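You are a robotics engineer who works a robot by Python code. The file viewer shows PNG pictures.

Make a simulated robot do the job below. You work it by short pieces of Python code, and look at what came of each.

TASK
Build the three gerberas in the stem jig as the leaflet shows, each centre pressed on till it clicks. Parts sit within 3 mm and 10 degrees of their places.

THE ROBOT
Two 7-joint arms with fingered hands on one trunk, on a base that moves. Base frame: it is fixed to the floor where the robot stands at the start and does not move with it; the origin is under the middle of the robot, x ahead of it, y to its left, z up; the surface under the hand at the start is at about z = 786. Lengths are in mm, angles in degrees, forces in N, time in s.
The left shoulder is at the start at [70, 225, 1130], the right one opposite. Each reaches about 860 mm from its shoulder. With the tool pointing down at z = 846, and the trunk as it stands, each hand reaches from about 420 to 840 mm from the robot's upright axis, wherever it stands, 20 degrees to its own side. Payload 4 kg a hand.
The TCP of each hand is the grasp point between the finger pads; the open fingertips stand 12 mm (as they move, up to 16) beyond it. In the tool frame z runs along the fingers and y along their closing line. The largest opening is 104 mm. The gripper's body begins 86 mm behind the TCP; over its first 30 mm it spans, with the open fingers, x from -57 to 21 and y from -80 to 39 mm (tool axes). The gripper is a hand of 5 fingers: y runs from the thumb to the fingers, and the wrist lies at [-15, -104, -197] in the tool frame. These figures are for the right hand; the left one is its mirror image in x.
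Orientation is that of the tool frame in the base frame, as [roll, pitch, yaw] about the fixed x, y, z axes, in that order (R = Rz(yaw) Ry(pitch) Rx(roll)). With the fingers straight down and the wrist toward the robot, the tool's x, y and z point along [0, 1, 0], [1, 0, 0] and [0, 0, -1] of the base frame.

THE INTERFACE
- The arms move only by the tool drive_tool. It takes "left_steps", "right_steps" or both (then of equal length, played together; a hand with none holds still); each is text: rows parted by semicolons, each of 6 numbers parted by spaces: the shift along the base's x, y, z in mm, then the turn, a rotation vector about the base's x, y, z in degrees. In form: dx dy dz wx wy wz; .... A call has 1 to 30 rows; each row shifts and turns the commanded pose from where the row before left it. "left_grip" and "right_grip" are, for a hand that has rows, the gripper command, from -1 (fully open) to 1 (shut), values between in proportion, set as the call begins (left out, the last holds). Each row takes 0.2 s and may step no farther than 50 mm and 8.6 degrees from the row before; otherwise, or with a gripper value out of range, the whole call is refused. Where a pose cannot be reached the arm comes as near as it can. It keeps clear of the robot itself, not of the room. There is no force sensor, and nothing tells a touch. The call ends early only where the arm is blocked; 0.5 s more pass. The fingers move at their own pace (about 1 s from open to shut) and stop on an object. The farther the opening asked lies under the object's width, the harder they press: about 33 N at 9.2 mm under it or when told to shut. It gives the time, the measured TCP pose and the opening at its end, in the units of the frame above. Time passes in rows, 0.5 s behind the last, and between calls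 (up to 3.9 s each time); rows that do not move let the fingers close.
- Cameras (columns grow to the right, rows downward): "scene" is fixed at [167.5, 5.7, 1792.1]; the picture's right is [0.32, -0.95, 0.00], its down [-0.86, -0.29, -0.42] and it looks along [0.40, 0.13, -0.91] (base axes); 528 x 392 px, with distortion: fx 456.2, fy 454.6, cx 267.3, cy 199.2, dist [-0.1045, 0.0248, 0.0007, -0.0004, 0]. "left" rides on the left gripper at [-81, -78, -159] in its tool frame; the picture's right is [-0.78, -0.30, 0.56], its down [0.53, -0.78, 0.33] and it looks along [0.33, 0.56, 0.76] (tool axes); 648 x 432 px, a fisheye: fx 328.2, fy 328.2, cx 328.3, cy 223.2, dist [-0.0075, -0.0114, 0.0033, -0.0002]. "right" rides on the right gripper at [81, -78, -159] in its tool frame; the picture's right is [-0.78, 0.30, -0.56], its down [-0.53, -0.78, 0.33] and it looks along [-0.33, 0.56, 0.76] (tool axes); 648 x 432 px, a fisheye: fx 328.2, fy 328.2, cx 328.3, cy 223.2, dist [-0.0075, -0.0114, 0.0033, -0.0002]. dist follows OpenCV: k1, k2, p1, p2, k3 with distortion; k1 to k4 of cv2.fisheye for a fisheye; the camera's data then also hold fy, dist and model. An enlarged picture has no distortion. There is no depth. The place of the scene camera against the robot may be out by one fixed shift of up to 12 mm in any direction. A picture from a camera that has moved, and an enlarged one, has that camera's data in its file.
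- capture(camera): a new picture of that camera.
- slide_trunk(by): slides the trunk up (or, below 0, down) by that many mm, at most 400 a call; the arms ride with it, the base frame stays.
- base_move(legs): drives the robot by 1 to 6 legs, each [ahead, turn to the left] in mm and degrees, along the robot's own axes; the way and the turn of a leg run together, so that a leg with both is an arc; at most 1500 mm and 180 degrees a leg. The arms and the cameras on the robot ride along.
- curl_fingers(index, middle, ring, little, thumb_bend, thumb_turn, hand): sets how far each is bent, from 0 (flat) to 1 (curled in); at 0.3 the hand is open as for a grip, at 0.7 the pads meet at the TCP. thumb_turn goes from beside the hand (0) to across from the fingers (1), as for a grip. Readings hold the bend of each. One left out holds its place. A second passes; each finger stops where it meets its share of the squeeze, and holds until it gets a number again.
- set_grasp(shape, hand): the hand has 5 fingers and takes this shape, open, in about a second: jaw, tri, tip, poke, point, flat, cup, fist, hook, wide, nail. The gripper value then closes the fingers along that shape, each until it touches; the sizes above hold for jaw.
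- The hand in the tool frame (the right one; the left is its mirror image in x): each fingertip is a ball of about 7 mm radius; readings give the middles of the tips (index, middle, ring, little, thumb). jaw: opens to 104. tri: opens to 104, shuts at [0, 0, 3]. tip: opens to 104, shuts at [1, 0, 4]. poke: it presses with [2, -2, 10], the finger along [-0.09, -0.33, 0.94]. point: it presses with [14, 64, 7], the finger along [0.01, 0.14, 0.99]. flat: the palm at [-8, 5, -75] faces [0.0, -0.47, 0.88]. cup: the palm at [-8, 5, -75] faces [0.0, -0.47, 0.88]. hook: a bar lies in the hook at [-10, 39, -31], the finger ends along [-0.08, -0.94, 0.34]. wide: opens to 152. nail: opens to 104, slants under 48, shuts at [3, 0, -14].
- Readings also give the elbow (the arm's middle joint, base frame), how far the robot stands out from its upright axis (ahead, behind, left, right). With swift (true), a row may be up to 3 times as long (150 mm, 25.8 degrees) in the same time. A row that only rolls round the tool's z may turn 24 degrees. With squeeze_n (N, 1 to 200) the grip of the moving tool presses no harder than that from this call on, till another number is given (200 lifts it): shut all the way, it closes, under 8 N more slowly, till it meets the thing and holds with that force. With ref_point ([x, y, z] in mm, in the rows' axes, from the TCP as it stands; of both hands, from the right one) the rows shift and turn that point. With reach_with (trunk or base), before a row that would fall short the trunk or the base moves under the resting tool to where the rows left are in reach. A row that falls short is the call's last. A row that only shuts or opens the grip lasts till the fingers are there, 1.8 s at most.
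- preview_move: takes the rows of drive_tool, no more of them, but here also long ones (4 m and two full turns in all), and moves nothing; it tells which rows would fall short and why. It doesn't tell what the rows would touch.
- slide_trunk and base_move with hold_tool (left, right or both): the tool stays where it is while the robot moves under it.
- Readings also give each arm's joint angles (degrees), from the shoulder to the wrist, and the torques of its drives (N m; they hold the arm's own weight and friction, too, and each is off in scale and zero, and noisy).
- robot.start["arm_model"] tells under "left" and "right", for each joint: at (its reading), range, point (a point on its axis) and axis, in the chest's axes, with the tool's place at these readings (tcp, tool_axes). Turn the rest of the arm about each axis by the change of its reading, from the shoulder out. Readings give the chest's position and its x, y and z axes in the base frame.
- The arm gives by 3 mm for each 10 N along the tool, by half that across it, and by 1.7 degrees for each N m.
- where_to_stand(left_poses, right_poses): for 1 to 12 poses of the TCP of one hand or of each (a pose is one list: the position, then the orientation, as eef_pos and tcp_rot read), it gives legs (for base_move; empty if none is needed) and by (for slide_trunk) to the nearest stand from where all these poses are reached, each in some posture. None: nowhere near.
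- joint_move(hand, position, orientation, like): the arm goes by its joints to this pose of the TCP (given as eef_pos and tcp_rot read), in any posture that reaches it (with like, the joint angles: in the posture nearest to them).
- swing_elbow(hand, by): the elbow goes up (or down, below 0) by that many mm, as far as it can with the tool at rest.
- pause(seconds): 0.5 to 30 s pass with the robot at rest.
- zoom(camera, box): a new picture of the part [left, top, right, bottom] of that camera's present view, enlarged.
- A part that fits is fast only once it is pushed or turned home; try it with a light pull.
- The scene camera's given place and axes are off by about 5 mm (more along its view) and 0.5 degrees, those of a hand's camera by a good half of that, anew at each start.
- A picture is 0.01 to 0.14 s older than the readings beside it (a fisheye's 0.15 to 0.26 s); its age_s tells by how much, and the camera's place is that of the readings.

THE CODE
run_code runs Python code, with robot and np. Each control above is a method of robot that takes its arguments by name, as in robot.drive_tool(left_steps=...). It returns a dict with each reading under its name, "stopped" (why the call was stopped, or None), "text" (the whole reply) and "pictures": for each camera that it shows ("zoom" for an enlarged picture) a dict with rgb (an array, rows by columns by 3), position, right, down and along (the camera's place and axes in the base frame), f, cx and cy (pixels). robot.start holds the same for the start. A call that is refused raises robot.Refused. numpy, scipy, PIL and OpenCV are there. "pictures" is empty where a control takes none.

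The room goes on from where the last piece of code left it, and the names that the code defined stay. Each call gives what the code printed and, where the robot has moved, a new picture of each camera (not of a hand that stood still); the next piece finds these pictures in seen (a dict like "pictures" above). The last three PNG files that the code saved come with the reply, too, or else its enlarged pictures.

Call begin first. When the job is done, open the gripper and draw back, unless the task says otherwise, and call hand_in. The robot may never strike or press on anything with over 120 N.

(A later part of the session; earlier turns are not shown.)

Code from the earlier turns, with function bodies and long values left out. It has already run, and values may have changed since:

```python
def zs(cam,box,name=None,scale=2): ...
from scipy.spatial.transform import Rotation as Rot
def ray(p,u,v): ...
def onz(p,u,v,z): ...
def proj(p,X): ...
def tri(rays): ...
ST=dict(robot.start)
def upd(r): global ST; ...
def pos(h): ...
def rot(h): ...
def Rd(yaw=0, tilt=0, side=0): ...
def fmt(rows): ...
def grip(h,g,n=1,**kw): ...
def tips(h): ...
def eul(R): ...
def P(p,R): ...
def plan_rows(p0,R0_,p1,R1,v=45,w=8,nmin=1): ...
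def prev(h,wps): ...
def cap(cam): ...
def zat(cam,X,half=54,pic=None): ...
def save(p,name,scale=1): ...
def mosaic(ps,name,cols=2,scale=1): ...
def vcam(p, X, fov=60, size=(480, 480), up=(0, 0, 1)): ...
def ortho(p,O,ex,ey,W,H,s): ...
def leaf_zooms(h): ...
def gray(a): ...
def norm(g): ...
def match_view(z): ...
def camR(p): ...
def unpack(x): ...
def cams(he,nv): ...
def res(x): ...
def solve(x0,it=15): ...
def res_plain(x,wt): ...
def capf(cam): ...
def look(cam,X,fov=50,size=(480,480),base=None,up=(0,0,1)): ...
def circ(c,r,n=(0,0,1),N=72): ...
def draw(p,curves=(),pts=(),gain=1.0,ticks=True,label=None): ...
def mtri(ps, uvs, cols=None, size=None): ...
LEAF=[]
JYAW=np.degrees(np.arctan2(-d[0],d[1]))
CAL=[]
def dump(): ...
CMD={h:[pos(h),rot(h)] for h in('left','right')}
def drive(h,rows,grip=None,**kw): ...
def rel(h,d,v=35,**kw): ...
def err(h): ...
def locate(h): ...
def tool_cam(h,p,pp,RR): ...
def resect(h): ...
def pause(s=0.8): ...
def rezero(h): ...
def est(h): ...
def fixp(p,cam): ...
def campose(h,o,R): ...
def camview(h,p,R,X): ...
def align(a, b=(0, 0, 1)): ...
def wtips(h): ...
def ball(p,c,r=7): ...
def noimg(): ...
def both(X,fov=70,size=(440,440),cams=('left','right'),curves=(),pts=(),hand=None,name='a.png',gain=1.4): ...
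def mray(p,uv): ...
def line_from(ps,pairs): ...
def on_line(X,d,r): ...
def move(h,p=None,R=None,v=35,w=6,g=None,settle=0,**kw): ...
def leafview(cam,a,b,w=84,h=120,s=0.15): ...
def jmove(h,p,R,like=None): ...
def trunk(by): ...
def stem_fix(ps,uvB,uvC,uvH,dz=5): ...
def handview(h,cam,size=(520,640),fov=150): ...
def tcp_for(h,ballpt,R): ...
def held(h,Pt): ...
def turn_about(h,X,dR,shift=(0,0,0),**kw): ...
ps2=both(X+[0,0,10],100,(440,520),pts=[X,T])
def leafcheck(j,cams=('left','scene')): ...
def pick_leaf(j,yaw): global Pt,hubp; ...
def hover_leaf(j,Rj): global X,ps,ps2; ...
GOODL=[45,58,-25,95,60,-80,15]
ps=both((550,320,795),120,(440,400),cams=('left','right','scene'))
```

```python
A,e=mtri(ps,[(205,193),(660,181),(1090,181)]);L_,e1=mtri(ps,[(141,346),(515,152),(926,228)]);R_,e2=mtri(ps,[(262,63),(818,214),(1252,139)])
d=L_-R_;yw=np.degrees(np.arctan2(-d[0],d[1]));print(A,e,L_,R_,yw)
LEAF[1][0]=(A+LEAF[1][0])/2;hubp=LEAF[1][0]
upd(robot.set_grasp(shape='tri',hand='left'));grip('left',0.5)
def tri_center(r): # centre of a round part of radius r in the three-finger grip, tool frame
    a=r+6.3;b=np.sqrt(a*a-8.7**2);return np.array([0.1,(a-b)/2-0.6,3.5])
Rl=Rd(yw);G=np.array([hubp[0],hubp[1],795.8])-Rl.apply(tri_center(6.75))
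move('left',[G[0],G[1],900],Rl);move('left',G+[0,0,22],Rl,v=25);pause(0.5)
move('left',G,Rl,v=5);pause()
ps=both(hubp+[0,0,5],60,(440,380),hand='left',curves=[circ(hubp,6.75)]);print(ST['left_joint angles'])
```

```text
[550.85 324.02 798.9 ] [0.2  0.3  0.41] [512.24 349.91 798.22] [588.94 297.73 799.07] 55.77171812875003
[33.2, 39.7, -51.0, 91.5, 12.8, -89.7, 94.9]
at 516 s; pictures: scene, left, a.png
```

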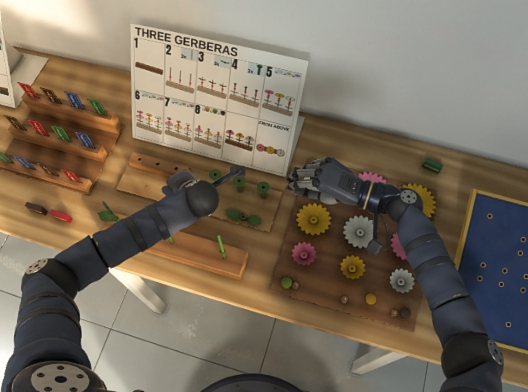

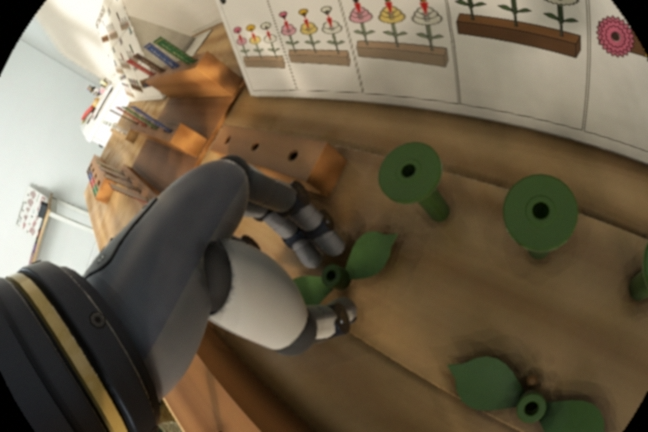

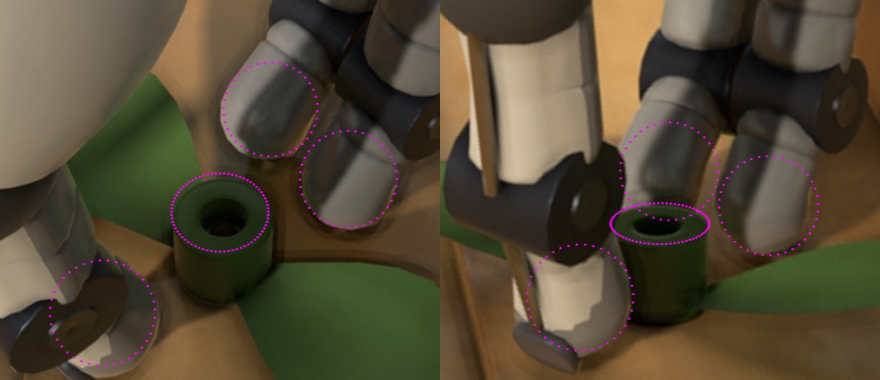

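```python
grip('left',0.92,squeeze_n=5);pause(1.0);print(ST['left_opening'],tips('left')[[0,1,4]].tolist())
Pt=CMD['left'][1].inv().apply(hubp-CMD['left'][0]);ims=[]
def snap(fov=50,size=(330,300),r=6.75):
    X=held('left',Pt);return [draw(p,[circ(X,r)],gain=1.5) for p in both(X,fov,size,name=None)]
ims+=snap()
rel('left',(0,0,4),v=2);pause(0.5);ims+=snap()
pause(4);ims+=snap();print(tips('left')[[0,1,4]].tolist())
pause(10);ims+=snap();print(tips('left')[[0,1,4]].tolist())
mosaic(ims[0::2]+ims[1::2],'a.png',4)
```

```text
9.3 [[-8.7, 11.1, 3.5], [8.1, 10.9, 3.4], [0.1, -10.2, 1.7]]
[[-8.7, 11.1, 3.5], [9.4, 10.1, 3.1], [0.3, -12.3, 3.1]]
[[-7.8, 9.8, 4.1], [9.5, 11.2, 2.5], [1.1, -11.6, 3.3]]
at 534 s; pictures: scene, left, a.png
```

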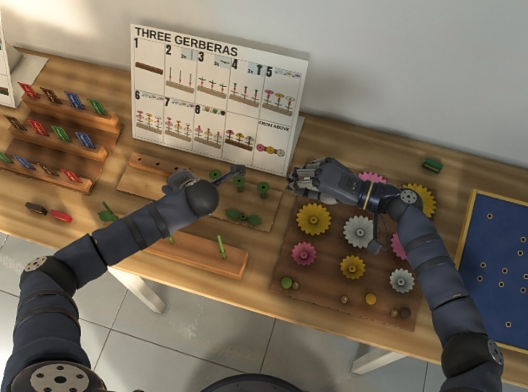

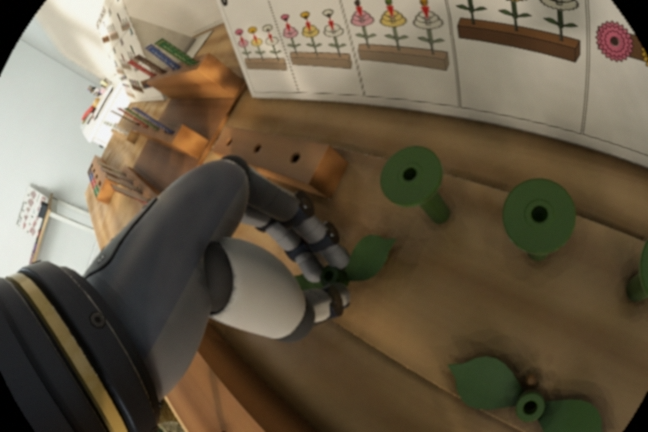

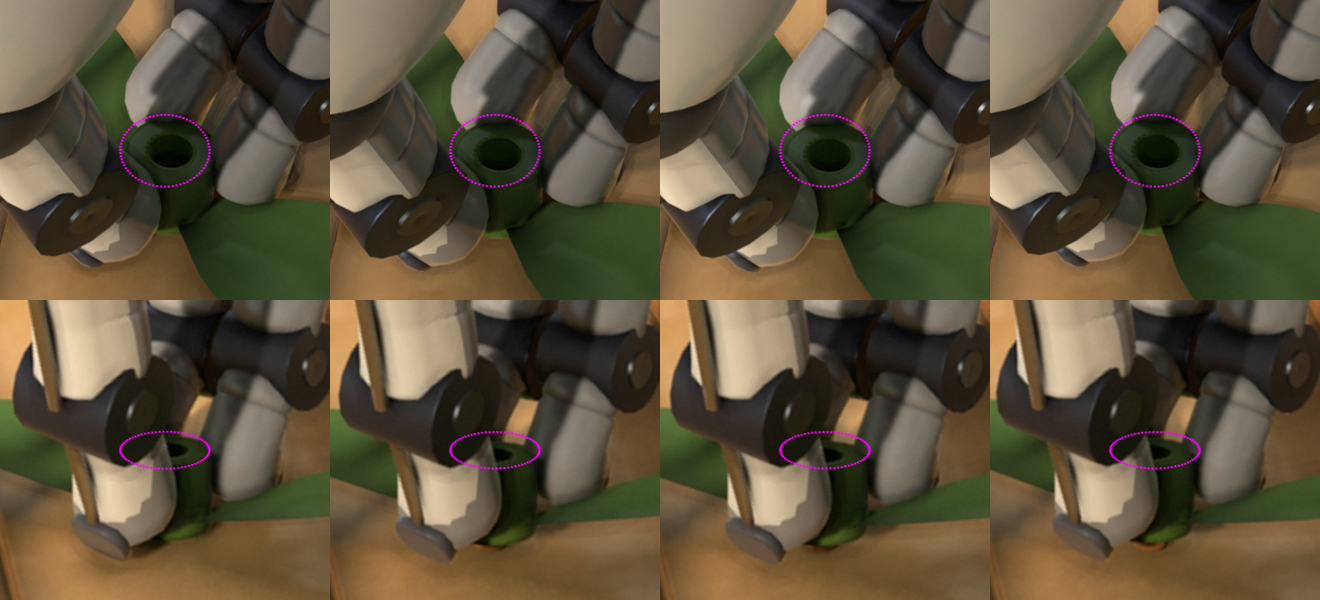

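```python
rel('left',(0,0,20),v=4)
hover_leaf(1,Rd(JYAW));print(ST['left_joint angles'])
```

```text
[23.5, 84.0, -34.4, 136.1, 47.1, -65.2, 59.7]
at 542 s; pictures: scene, left, a.png
```

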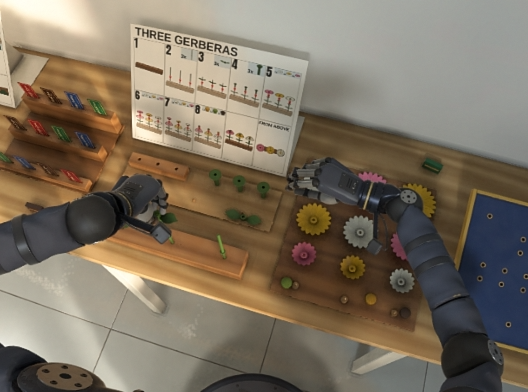

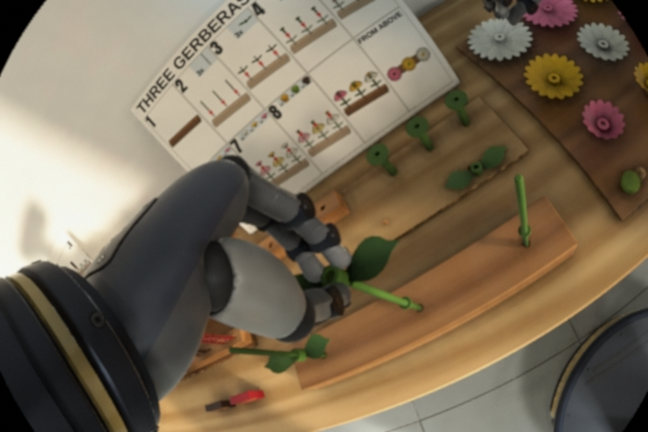

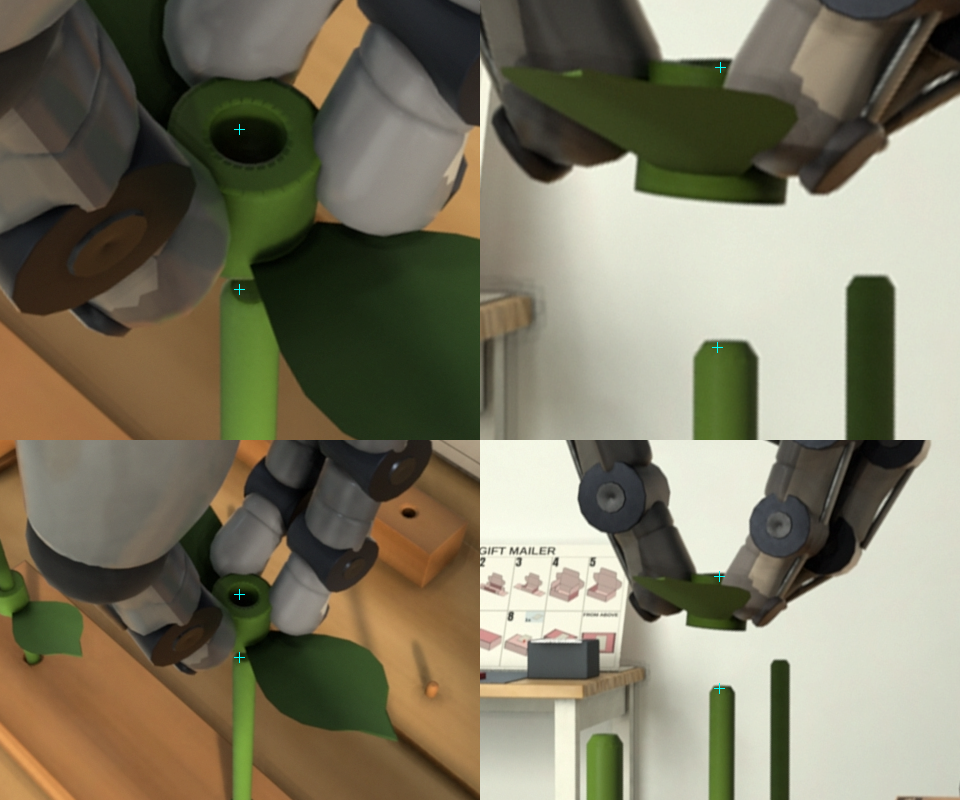

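```python
A,e=mtri(ps2,[(248,135),(723,68)]);T,e2=mtri(ps2,[(250,290),(726,342)]);print(A,e,T,e2)
tipR_,e=mtri(ps,[(398,302),(672,145)]);ly_=np.degrees(np.arctan2(-(A-tipR_)[0],(A-tipR_)[1]));print(tipR_,e,np.linalg.norm(tipR_-A),'yaw',ly_)
dR=Rot.from_euler('z',JYAW-ly_,degrees=True)*Rot.from_rotvec(-5.3*ps2[1]['along'],degrees=True)
turn_about('left',A,dR,T+[0,0,15]-A,v=4,w=1.5);pause()
X=T+[0,0,15];ps2=both(X-[0,0,8],44,(480,400),pts=[X,T])
```

```text
[426.53 318.84 984.02] [0.15 0.15] [426.78 318.67 958.94] [0.21 0.21]
[425.12 272.43 982.36] [0.12 0.12] 46.460851257296795 yaw -1.7370138690641659
at 544 s; pictures: scene, left, a.png
```

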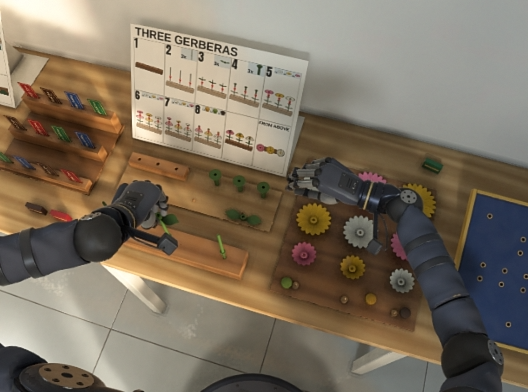

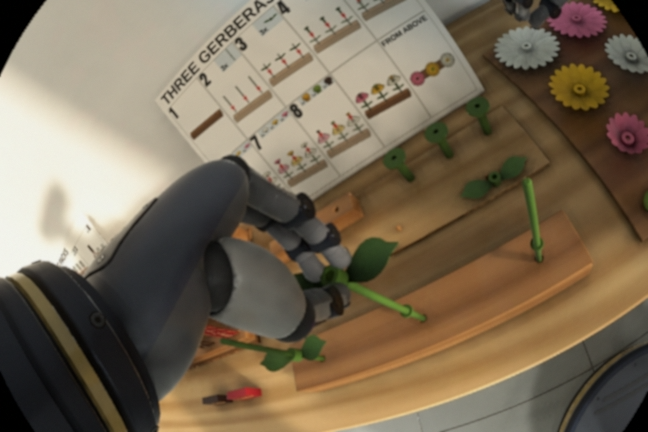

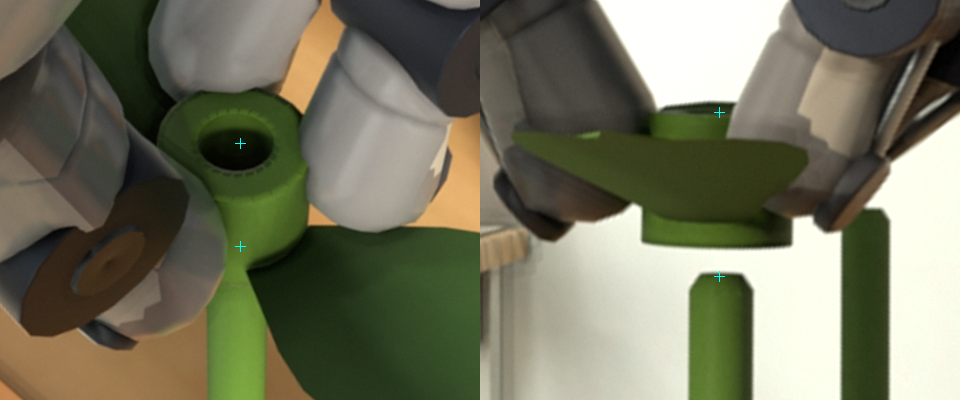

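```python
rel('left',(0.3,0,-18),v=2);pause(0.5)
X=T+[0,0,-3];pa=both(X-[0,0,3],44,(330,300),name=None);ims=[draw(p,pts=[X,T],gain=1.4) for p in pa]
mosaic(ims,'a.png')
```

```text
at 547 s; pictures: scene, left, a.png
```

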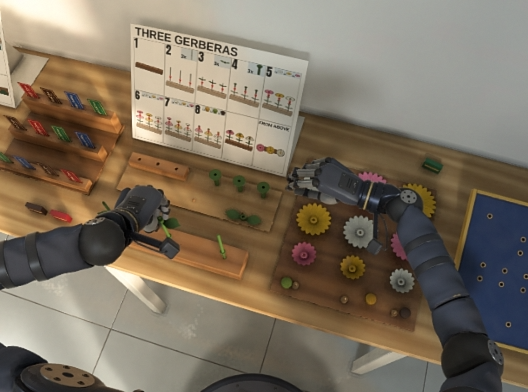

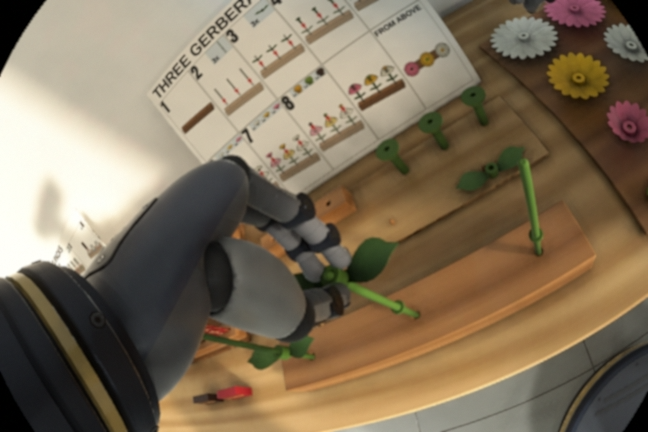

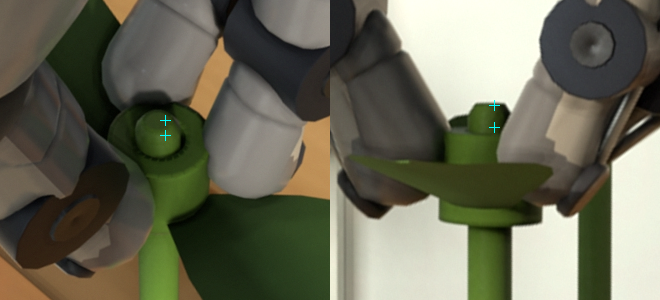

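```python
rel('left',(0,0,-62),v=5);grip('left',0.55);pause();rel('left',(0,0,85),v=10);rel('left',(0,0,25));pause()
ps,ims=leafcheck(1,('left','right','scene'));mosaic(ims,'a.png',3);print(ST['left_joint angles'])
```

```text
[22.2, 85.2, -32.5, 140.4, 40.3, -68.1, 68.0]
at 556 s; pictures: scene, left, a.png
```

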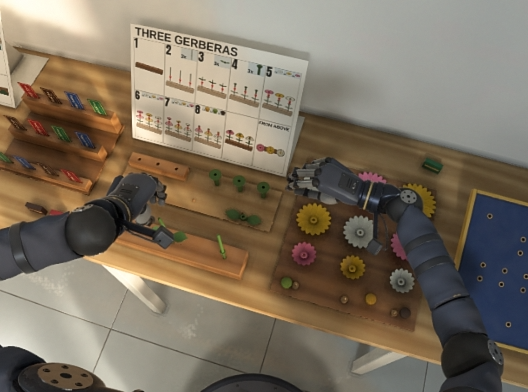

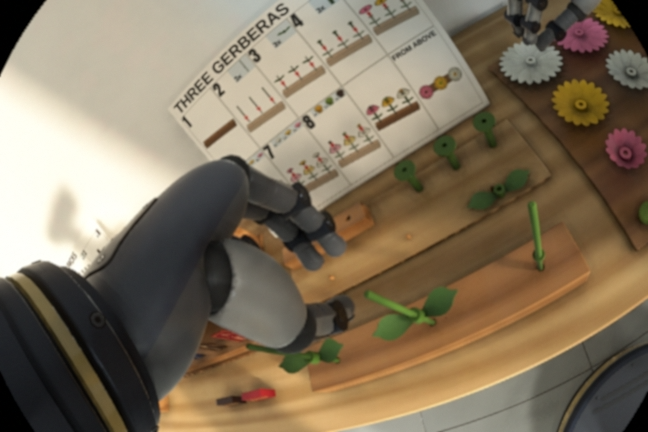

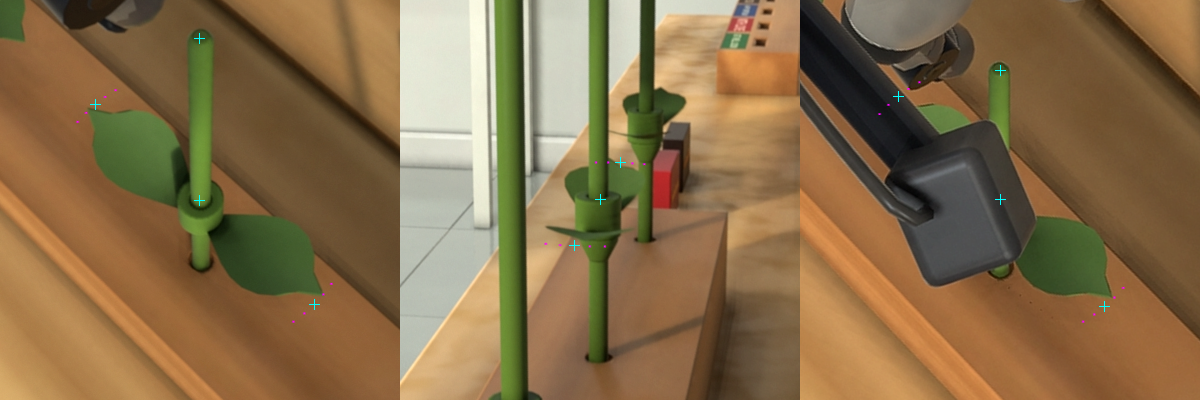

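```python
move('left',(520,230,1020),Rd(-10));upd(robot.set_grasp(shape='tip',hand='left'));grip('left',0.5)
hubp=LEAF[2][0];Rl=Rd(-10);G=tcp_for('left',[hubp[0],hubp[1],794.8],Rl)
move('left',[G[0],G[1],1000],Rl);move('left',G+[0,0,22],Rl,v=25);pause(0.5)
move('left',G,Rl,v=5);pause()
Pt=CMD['left'][1].inv().apply(hubp-CMD['left'][0]);ims=snap()
grip('left',0.82,squeeze_n=3);pause(1.5);print(ST['left_opening'],tips('left')[[0,4]].tolist());ims+=snap()
rel('left',(0,0,2),v=2);pause(3);ims+=snap();print(tips('left')[[0,4]].tolist())
mosaic(ims[0::2]+ims[1::2],'a.png',3)
```

```text
10.2 [[-2.0, 12.3, 3.6], [-0.9, -12.3, 3.3]]
[[-2.0, 12.3, 3.6], [0.1, -13.1, 2.7]]
at 572 s; pictures: scene, left, a.png
```

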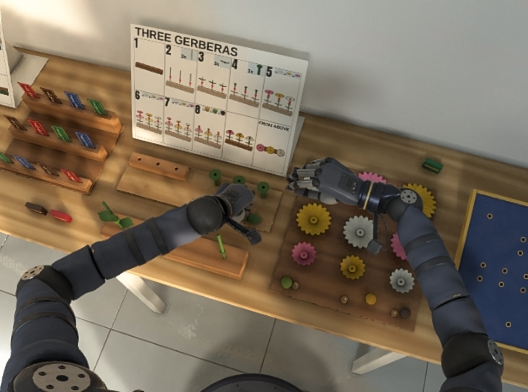

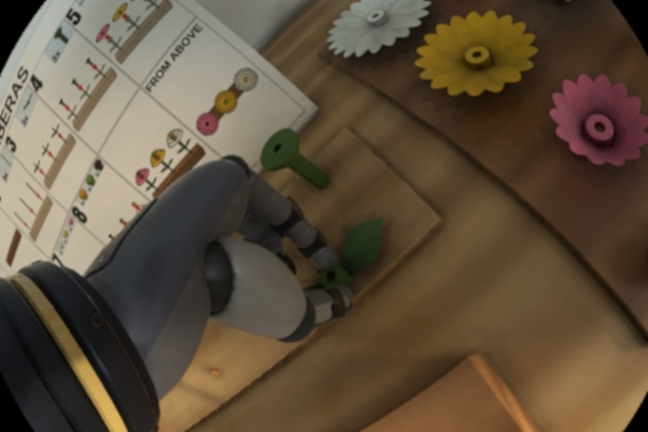

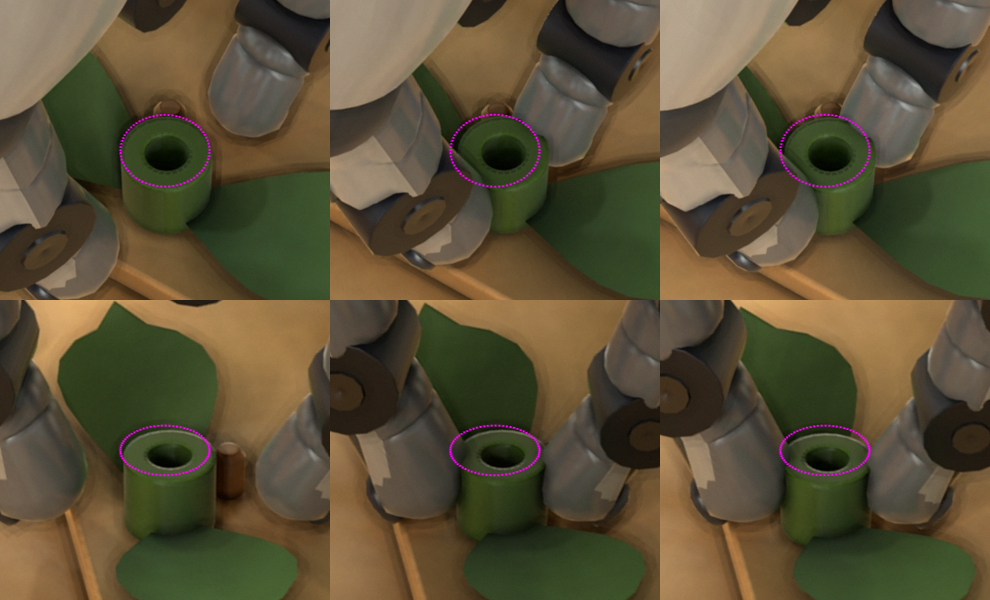

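```python
rel('left',(0,0,9),v=4);rel('left',(5,52,0),v=12);rel('left',(0,0,-10.5),v=4);grip('left',0.5);pause(0.5);rel('left',(0,0,25),v=8)
rel('left',(-15,30,70));upd(robot.set_grasp(shape='tri',hand='left'));grip('left',0.5);pause()
ps=both((550,245,795),120,(440,400),cams=('left','right','scene'))
```

```text
at 584 s; pictures: scene, left, a.png
```

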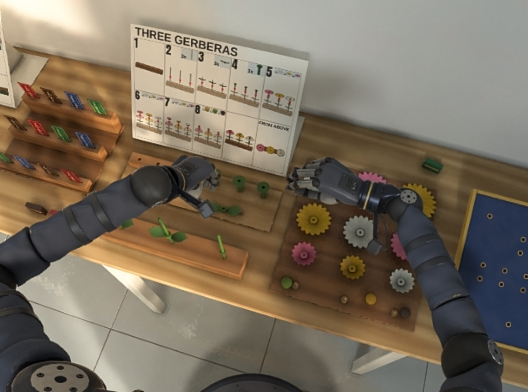

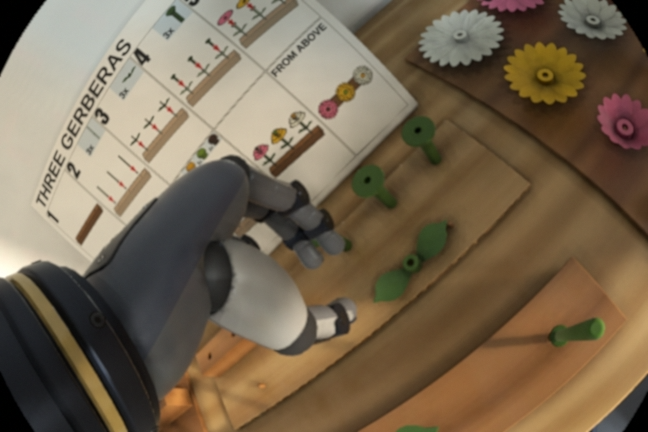

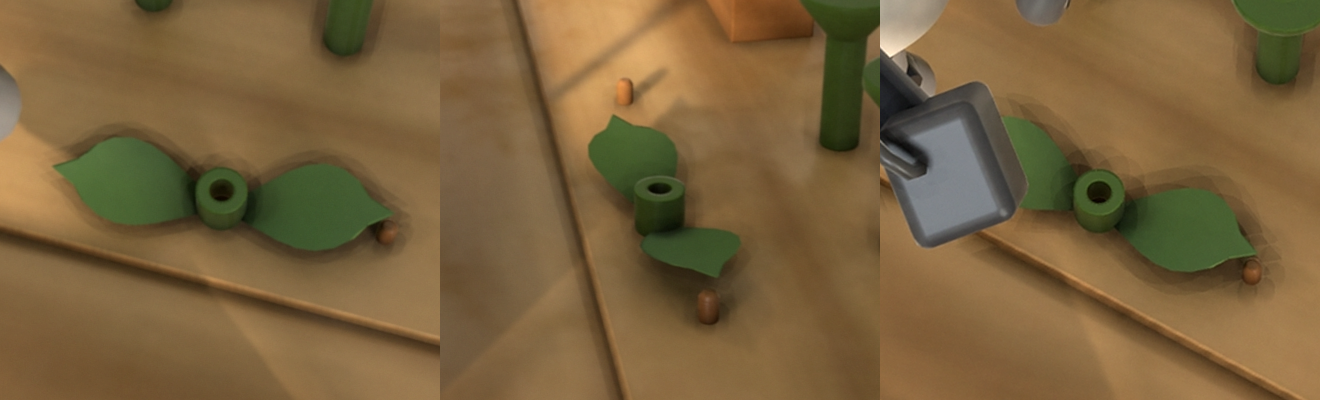

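```python
A,e=mtri(ps,[(222,189),(660,187),(1099,191)]);L_,e1=mtri(ps,[(53,166),(612,115),None]);R_,e2=mtri(ps,[(392,215),(718,277),(1255,254)])
d=L_-R_;yw=np.degrees(np.arctan2(-d[0],d[1]));print(A,e,L_,R_,yw)
hubp=np.array([A[0],A[1],798.7])
Rl=Rd(yw);G=np.array([hubp[0],hubp[1],795.8])-Rl.apply(tri_center(6.75))
move('left',[G[0],G[1],900],Rl);move('left',G+[0,0,22],Rl,v=25);pause(0.5)
move('left',G,Rl,v=5);pause()
Pt=CMD['left'][1].inv().apply(hubp-CMD['left'][0]);ims=snap()
grip('left',0.92,squeeze_n=5);pause(1.0);print(ST['left_opening'],tips('left')[[0,1,4]].tolist())
rel('left',(0,0,4),v=2);pause(2);ims+=snap();mosaic(ims,'a.png',4)
```

```text
[550.6  245.02 799.22] [0.77 0.56 0.45] [543.19 290.49 799.16] [557.62 199.56 798.64] 9.016398563311853
13.2 [[-9.2, 11.2, 3.9], [9.0, 11.9, 3.0], [-0.1, -12.2, 2.8]]
at 594 s; pictures: scene, left, a.png
```

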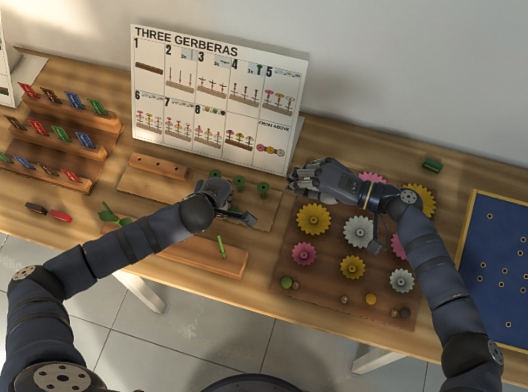

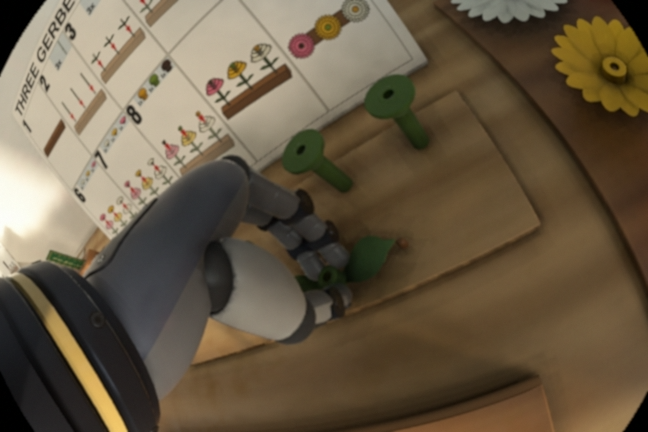

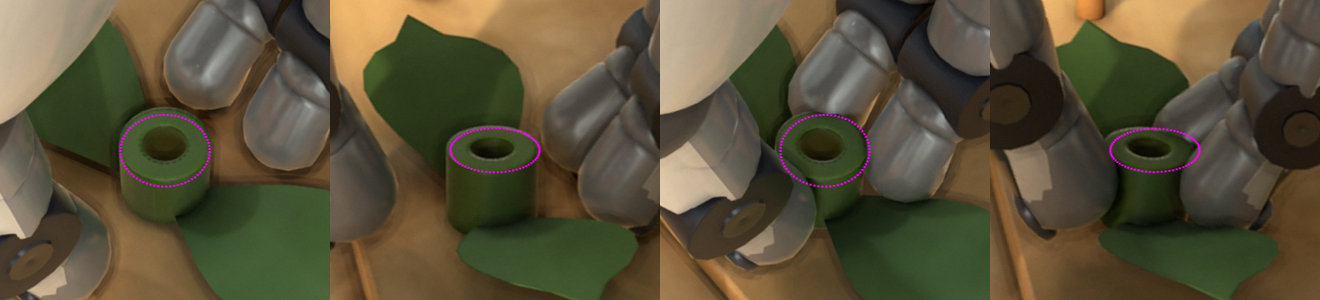

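```python
rel('left',(0,0,20),v=5)
hover_leaf(2,Rd(JYAW));print(ST['left_joint angles'])
```

```text
[37.0, 51.8, -45.2, 139.1, 33.3, -97.1, 64.3]
at 601 s; pictures: scene, left, a.png
```

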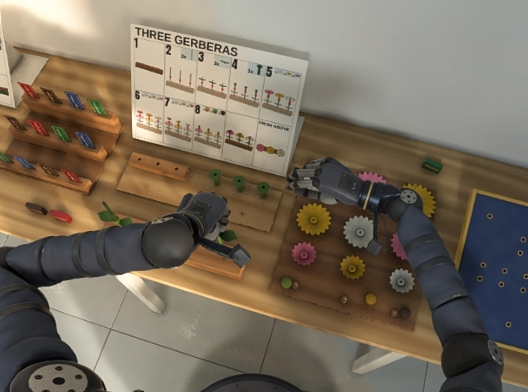

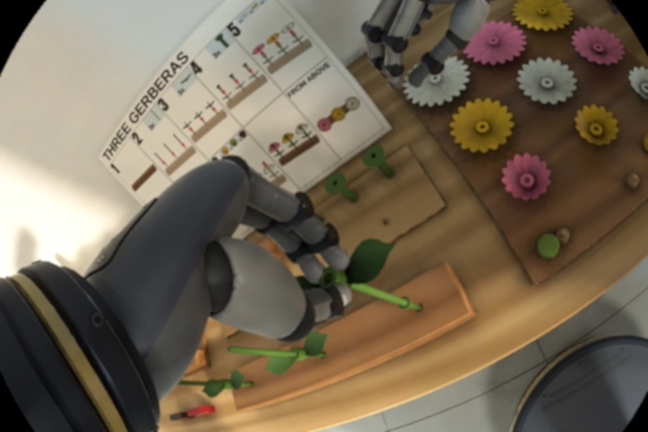

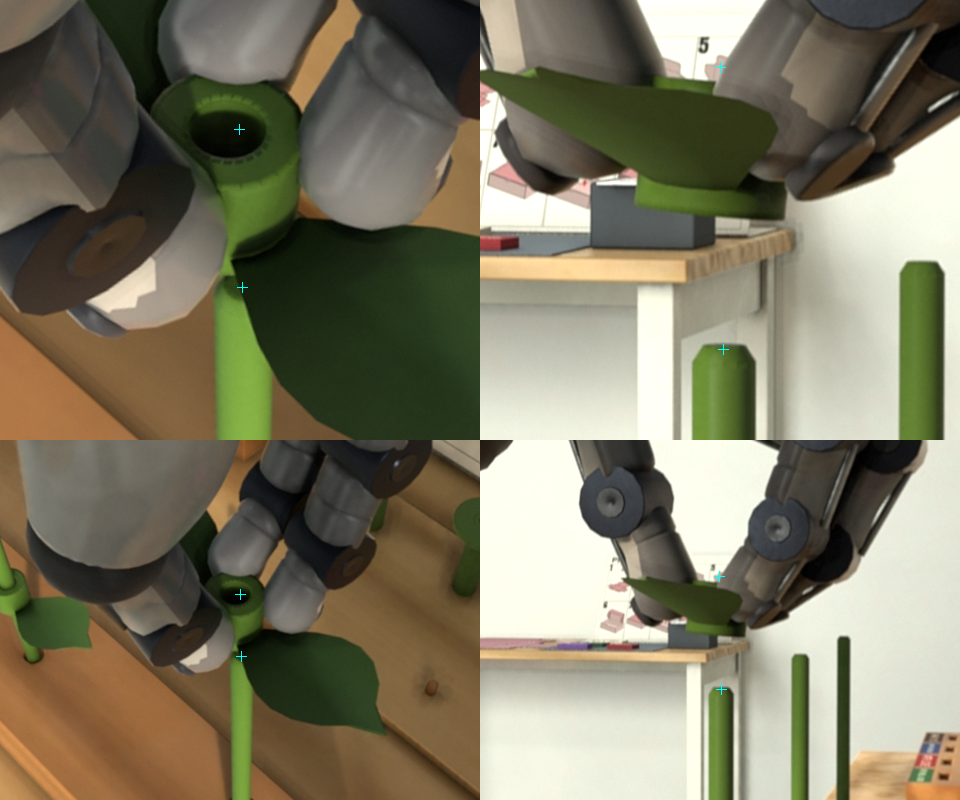

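```python
A,e=mtri(ps2,[(228,131),(722,85)]);T,e2=mtri(ps2,[(245,287),(724,346)]);print(A,e,T,e2)
tipR_,e=mtri([ps[0],ps2[1]],[(387,294),(536,68)]);ly_=np.degrees(np.arctan2(-(A-tipR_)[0],(A-tipR_)[1]));print(tipR_,e,np.linalg.norm(tipR_-A),'yaw',ly_)
dR=Rot.from_euler('z',JYAW-ly_-1,degrees=True)*Rot.from_rotvec(-5.3*ps2[1]['along'],degrees=True)
turn_about('left',A,dR,T+[0,0,15]-A,v=4,w=1.5);pause()
X=T+[0,0,15];ps2=both(X-[0,0,8],44,(480,400),pts=[X,T]);print(ST['left_joint angles'])
```

```text
[430.58 196.25 982.75] [0.04 0.04] [431.12 194.54 958.8 ] [0.05 0.05]
[427.89 149.69 984.48] [0.33 0.33] 46.677864323503854 yaw -3.304372179012827
[35.1, 49.5, -49.3, 140.9, 21.5, -100.2, 69.1]
at 603 s; pictures: scene, left, a.png
```

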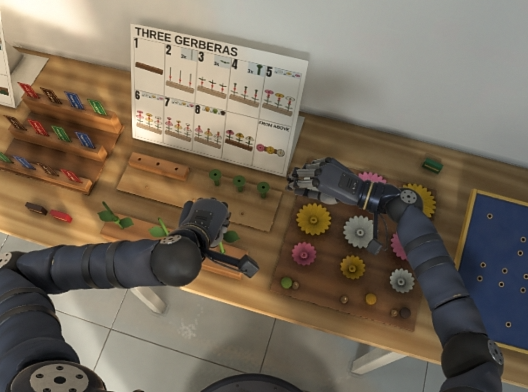

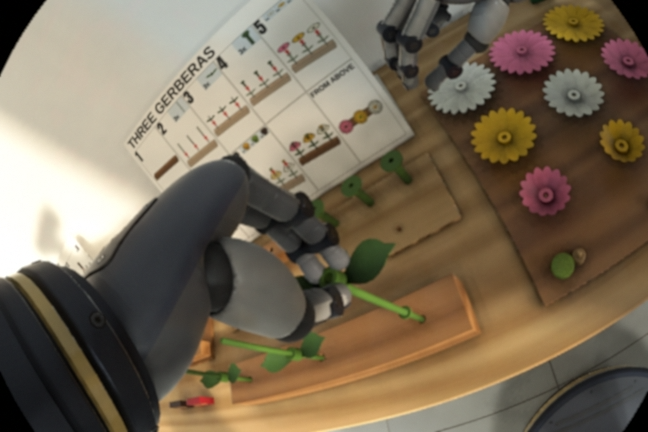

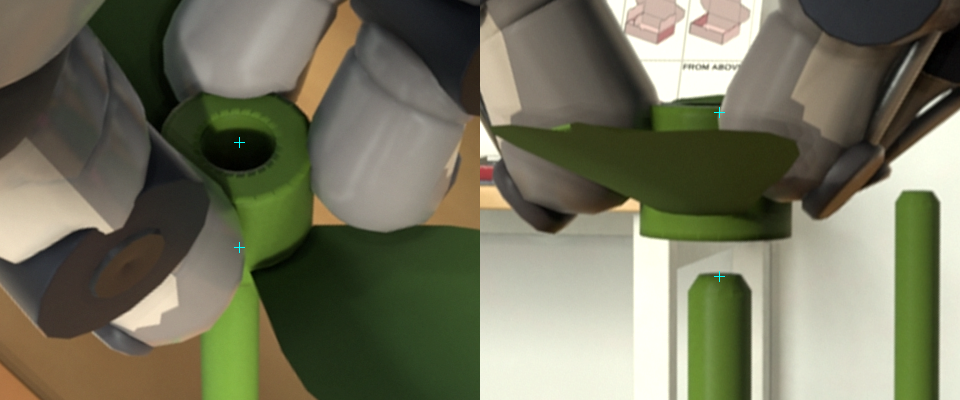

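```python
rel('left',(0.1,1.0,-2),v=3);rel('left',(0,0,-16.5),v=2);pause(0.5)
X=T+[0,0,-3];pa=both(X-[0,0,3],44,(330,300),pts=[X,T])
```

```text
at 606 s; pictures: scene, left, a.png
```

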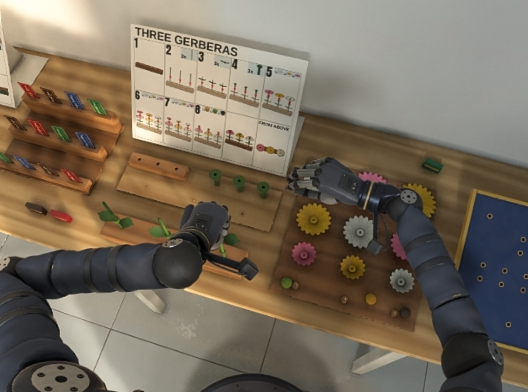

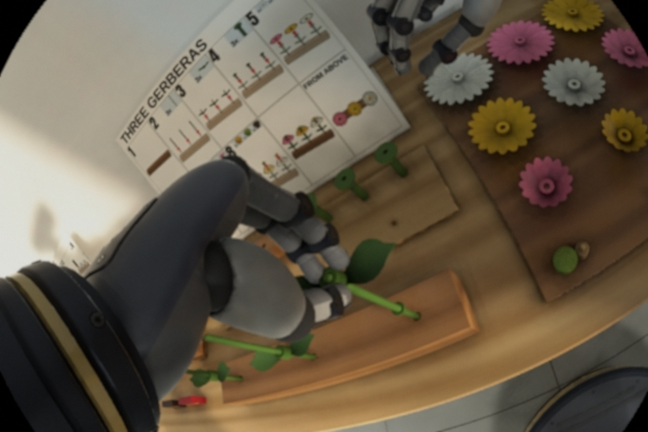

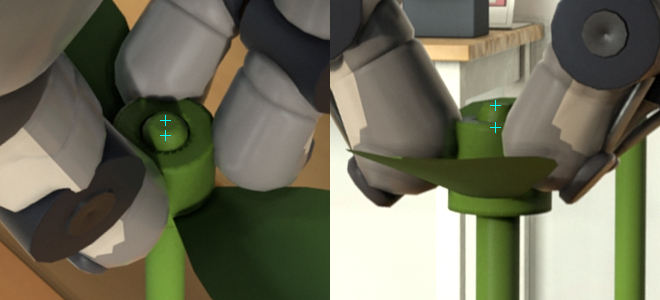

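```python
rel('left',(-0.3,0.4,-62),v=5);grip('left',0.55);pause();rel('left',(0,0,85),v=10);rel('left',(0,0,25));pause()
ps,ims=leafcheck(2,('left','right','scene'));mosaic(ims,'b.png',3,0.8)
def pick_calyx(j,yaw=0):
    global Pt,hubp,ims
    hubp=np.array([CAL[j][0][0],CAL[j][0][1],836.3]);Rl=Rd(yaw);G=hubp-[0,0,1.8]-Rl.apply(tri_center(15))
    move('left',[G[0],G[1],1010],Rl,g=0.15);move('left',G+[0,0,22],Rl,v=25);pause(0.5)
    move('left',G,Rl,v=5);pause()
    Pt=CMD['left'][1].inv().apply(hubp-CMD['left'][0]);ims=snap(70,(330,400),15)
def close_calyx():
    global ims
    grip('left',0.65,squeeze_n=6);pause(1.0);print(ST['left_opening'],tips('left')[[0,1,4]].tolist())
    rel('left',(0,0,4),v=2);pause(2);ims+=snap(70,(330,400),15);mosaic(ims,'a.png',4)
move('right',*campose('right',(520,-110,960),Rd(80,52)))
pick_calyx(0);mosaic(ims,'a.png',2)
```

```text
at 622 s; pictures: scene, right, left, b.png, a.png
```

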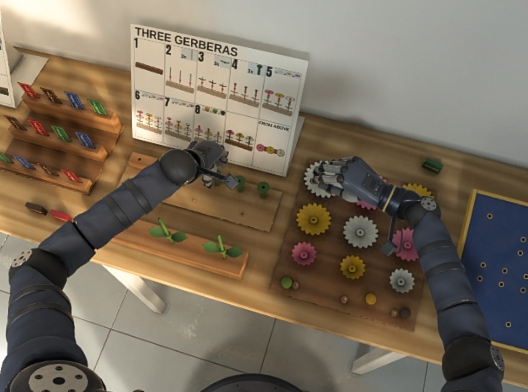

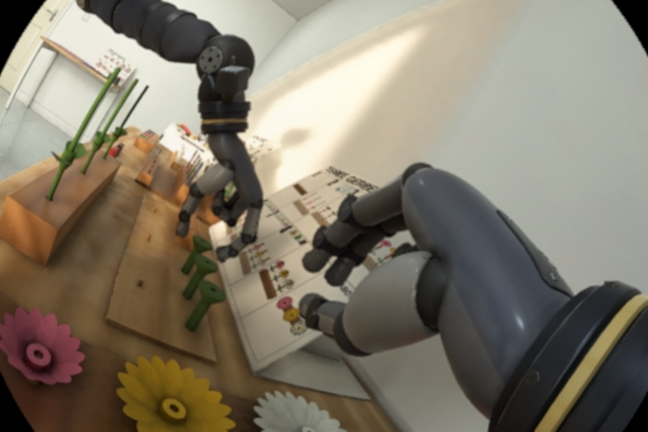

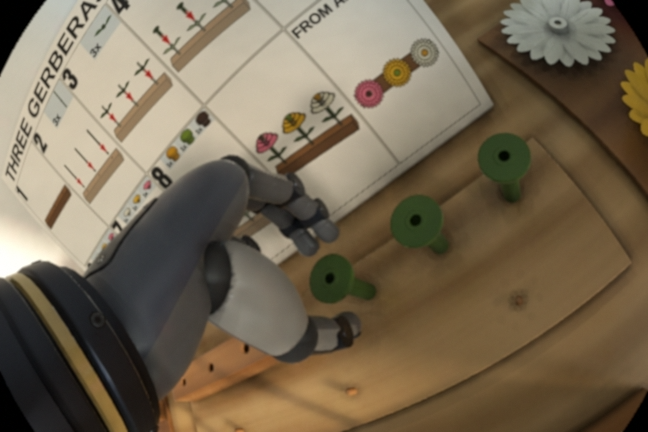

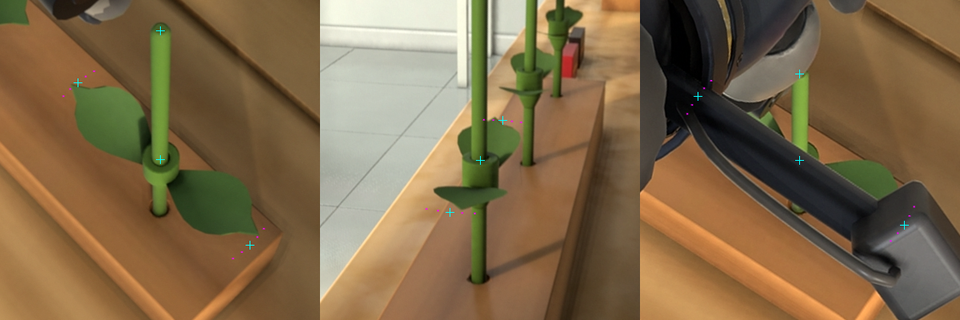

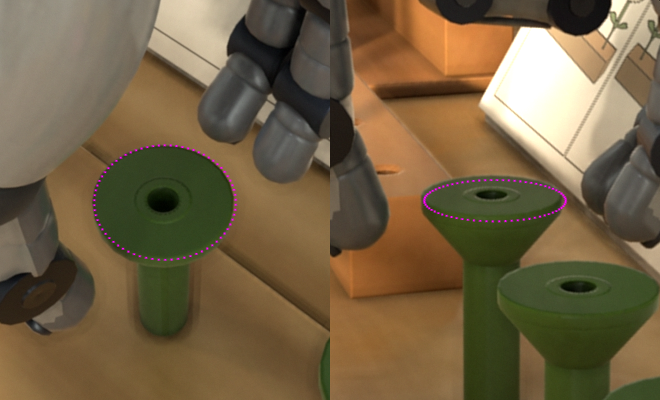

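```python
close_calyx()
```

```text
26.0 [[-8.7, 20.5, 3.0], [8.8, 19.1, 3.1], [0.8, -18.1, 2.9]]
at 627 s; pictures: scene, left, a.png
```

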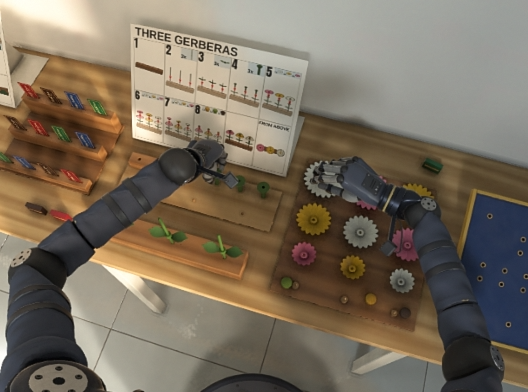

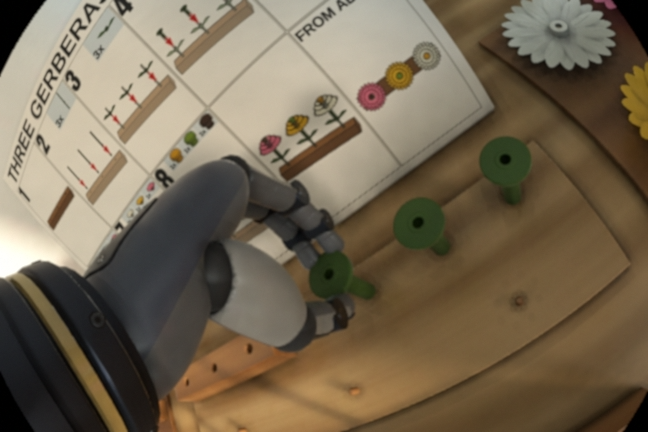

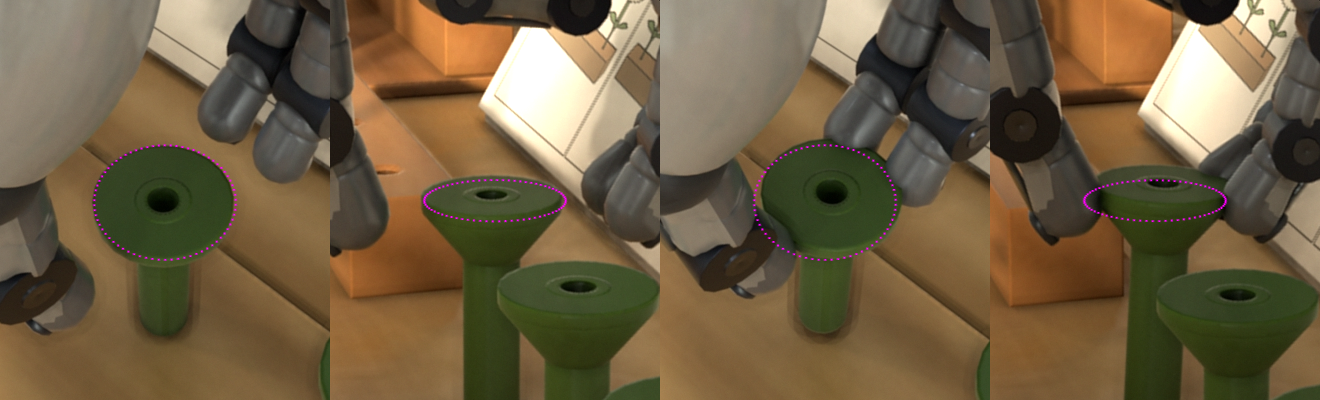

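```python
TOP=[np.array([421.0,444.3,958.9]),np.array([426.5,319.0,958.9]),np.array([431.1,194.7,958.9])]
def hover_cal(j,Rj,gap=12):
    global ps,X
    rel('left',(0,0,20),v=4)
    p=CMD['left'][0];q=TOP[j]+[0,0,50+gap]-Rj.apply(Pt);move('left',[p[0],p[1],q[2]+5],v=22)
    move('left',q+[0,0,5],Rj,v=18);move('left',q,Rj,v=10);pause()
    X=held('left',Pt);ps=both(X-[0,0,35],60,(420,660),pts=[X,X-[0,0,50],TOP[j]])
hover_cal(0,Rd(-10));print(ST['left_joint angles'])
```

```text
[25.7, 110.1, -43.6, 120.1, 89.7, -30.6, 13.0]
at 635 s; pictures: scene, left, a.png
```

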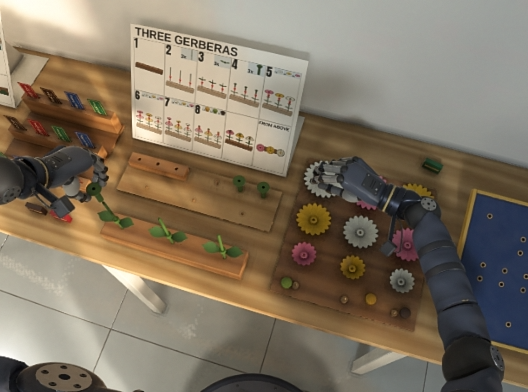

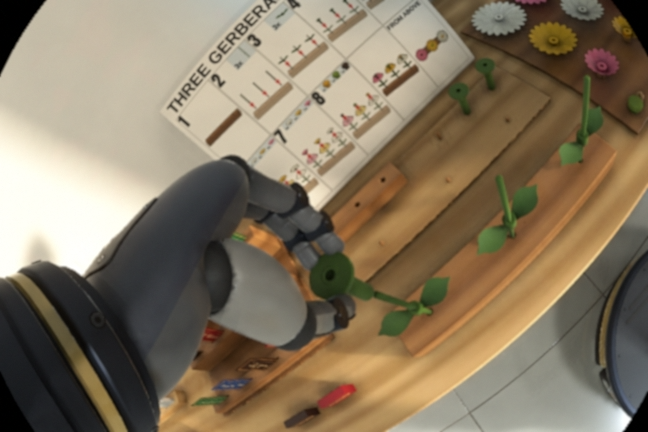

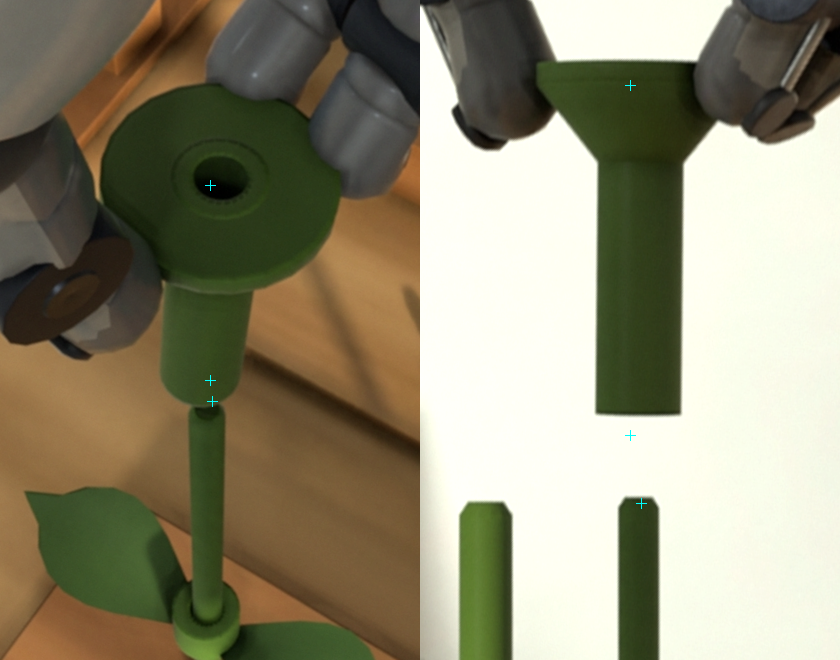

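```python
def cal_fix(ps,uvA,uvB,uvT,gap=3):
    global T
    A,e=mtri(ps,uvA);B,e2=mtri(ps,uvB);T,e3=mtri(ps,uvT);dd=(A-B)/np.linalg.norm(A-B);print(A,e,B,e2,T,e3,dd,np.linalg.norm(A-B))
    turn_about('left',B,align((0,0,1),dd),T+[0,0,gap]-B,v=4,w=1.5);pause()
    return both(T+[0,0,24],50,(350,560),pts=[T,T+[0,0,gap],T+[0,0,gap+50]])
ps=cal_fix(ps,[(221,177),(641,72)],[(200.5,372),(638.5,412)],[(207,415),(639,498)])
```

```text
[ 420.87  442.68 1020.22] [0.49 0.49] [419.62 444.96 971.5 ] [0.98 0.98] [419.72 443.78 959.15] [1.17 1.17] [ 0.03 -0.05  1.  ] 48.7859893846227
at 637 s; pictures: scene, left, a.png
```

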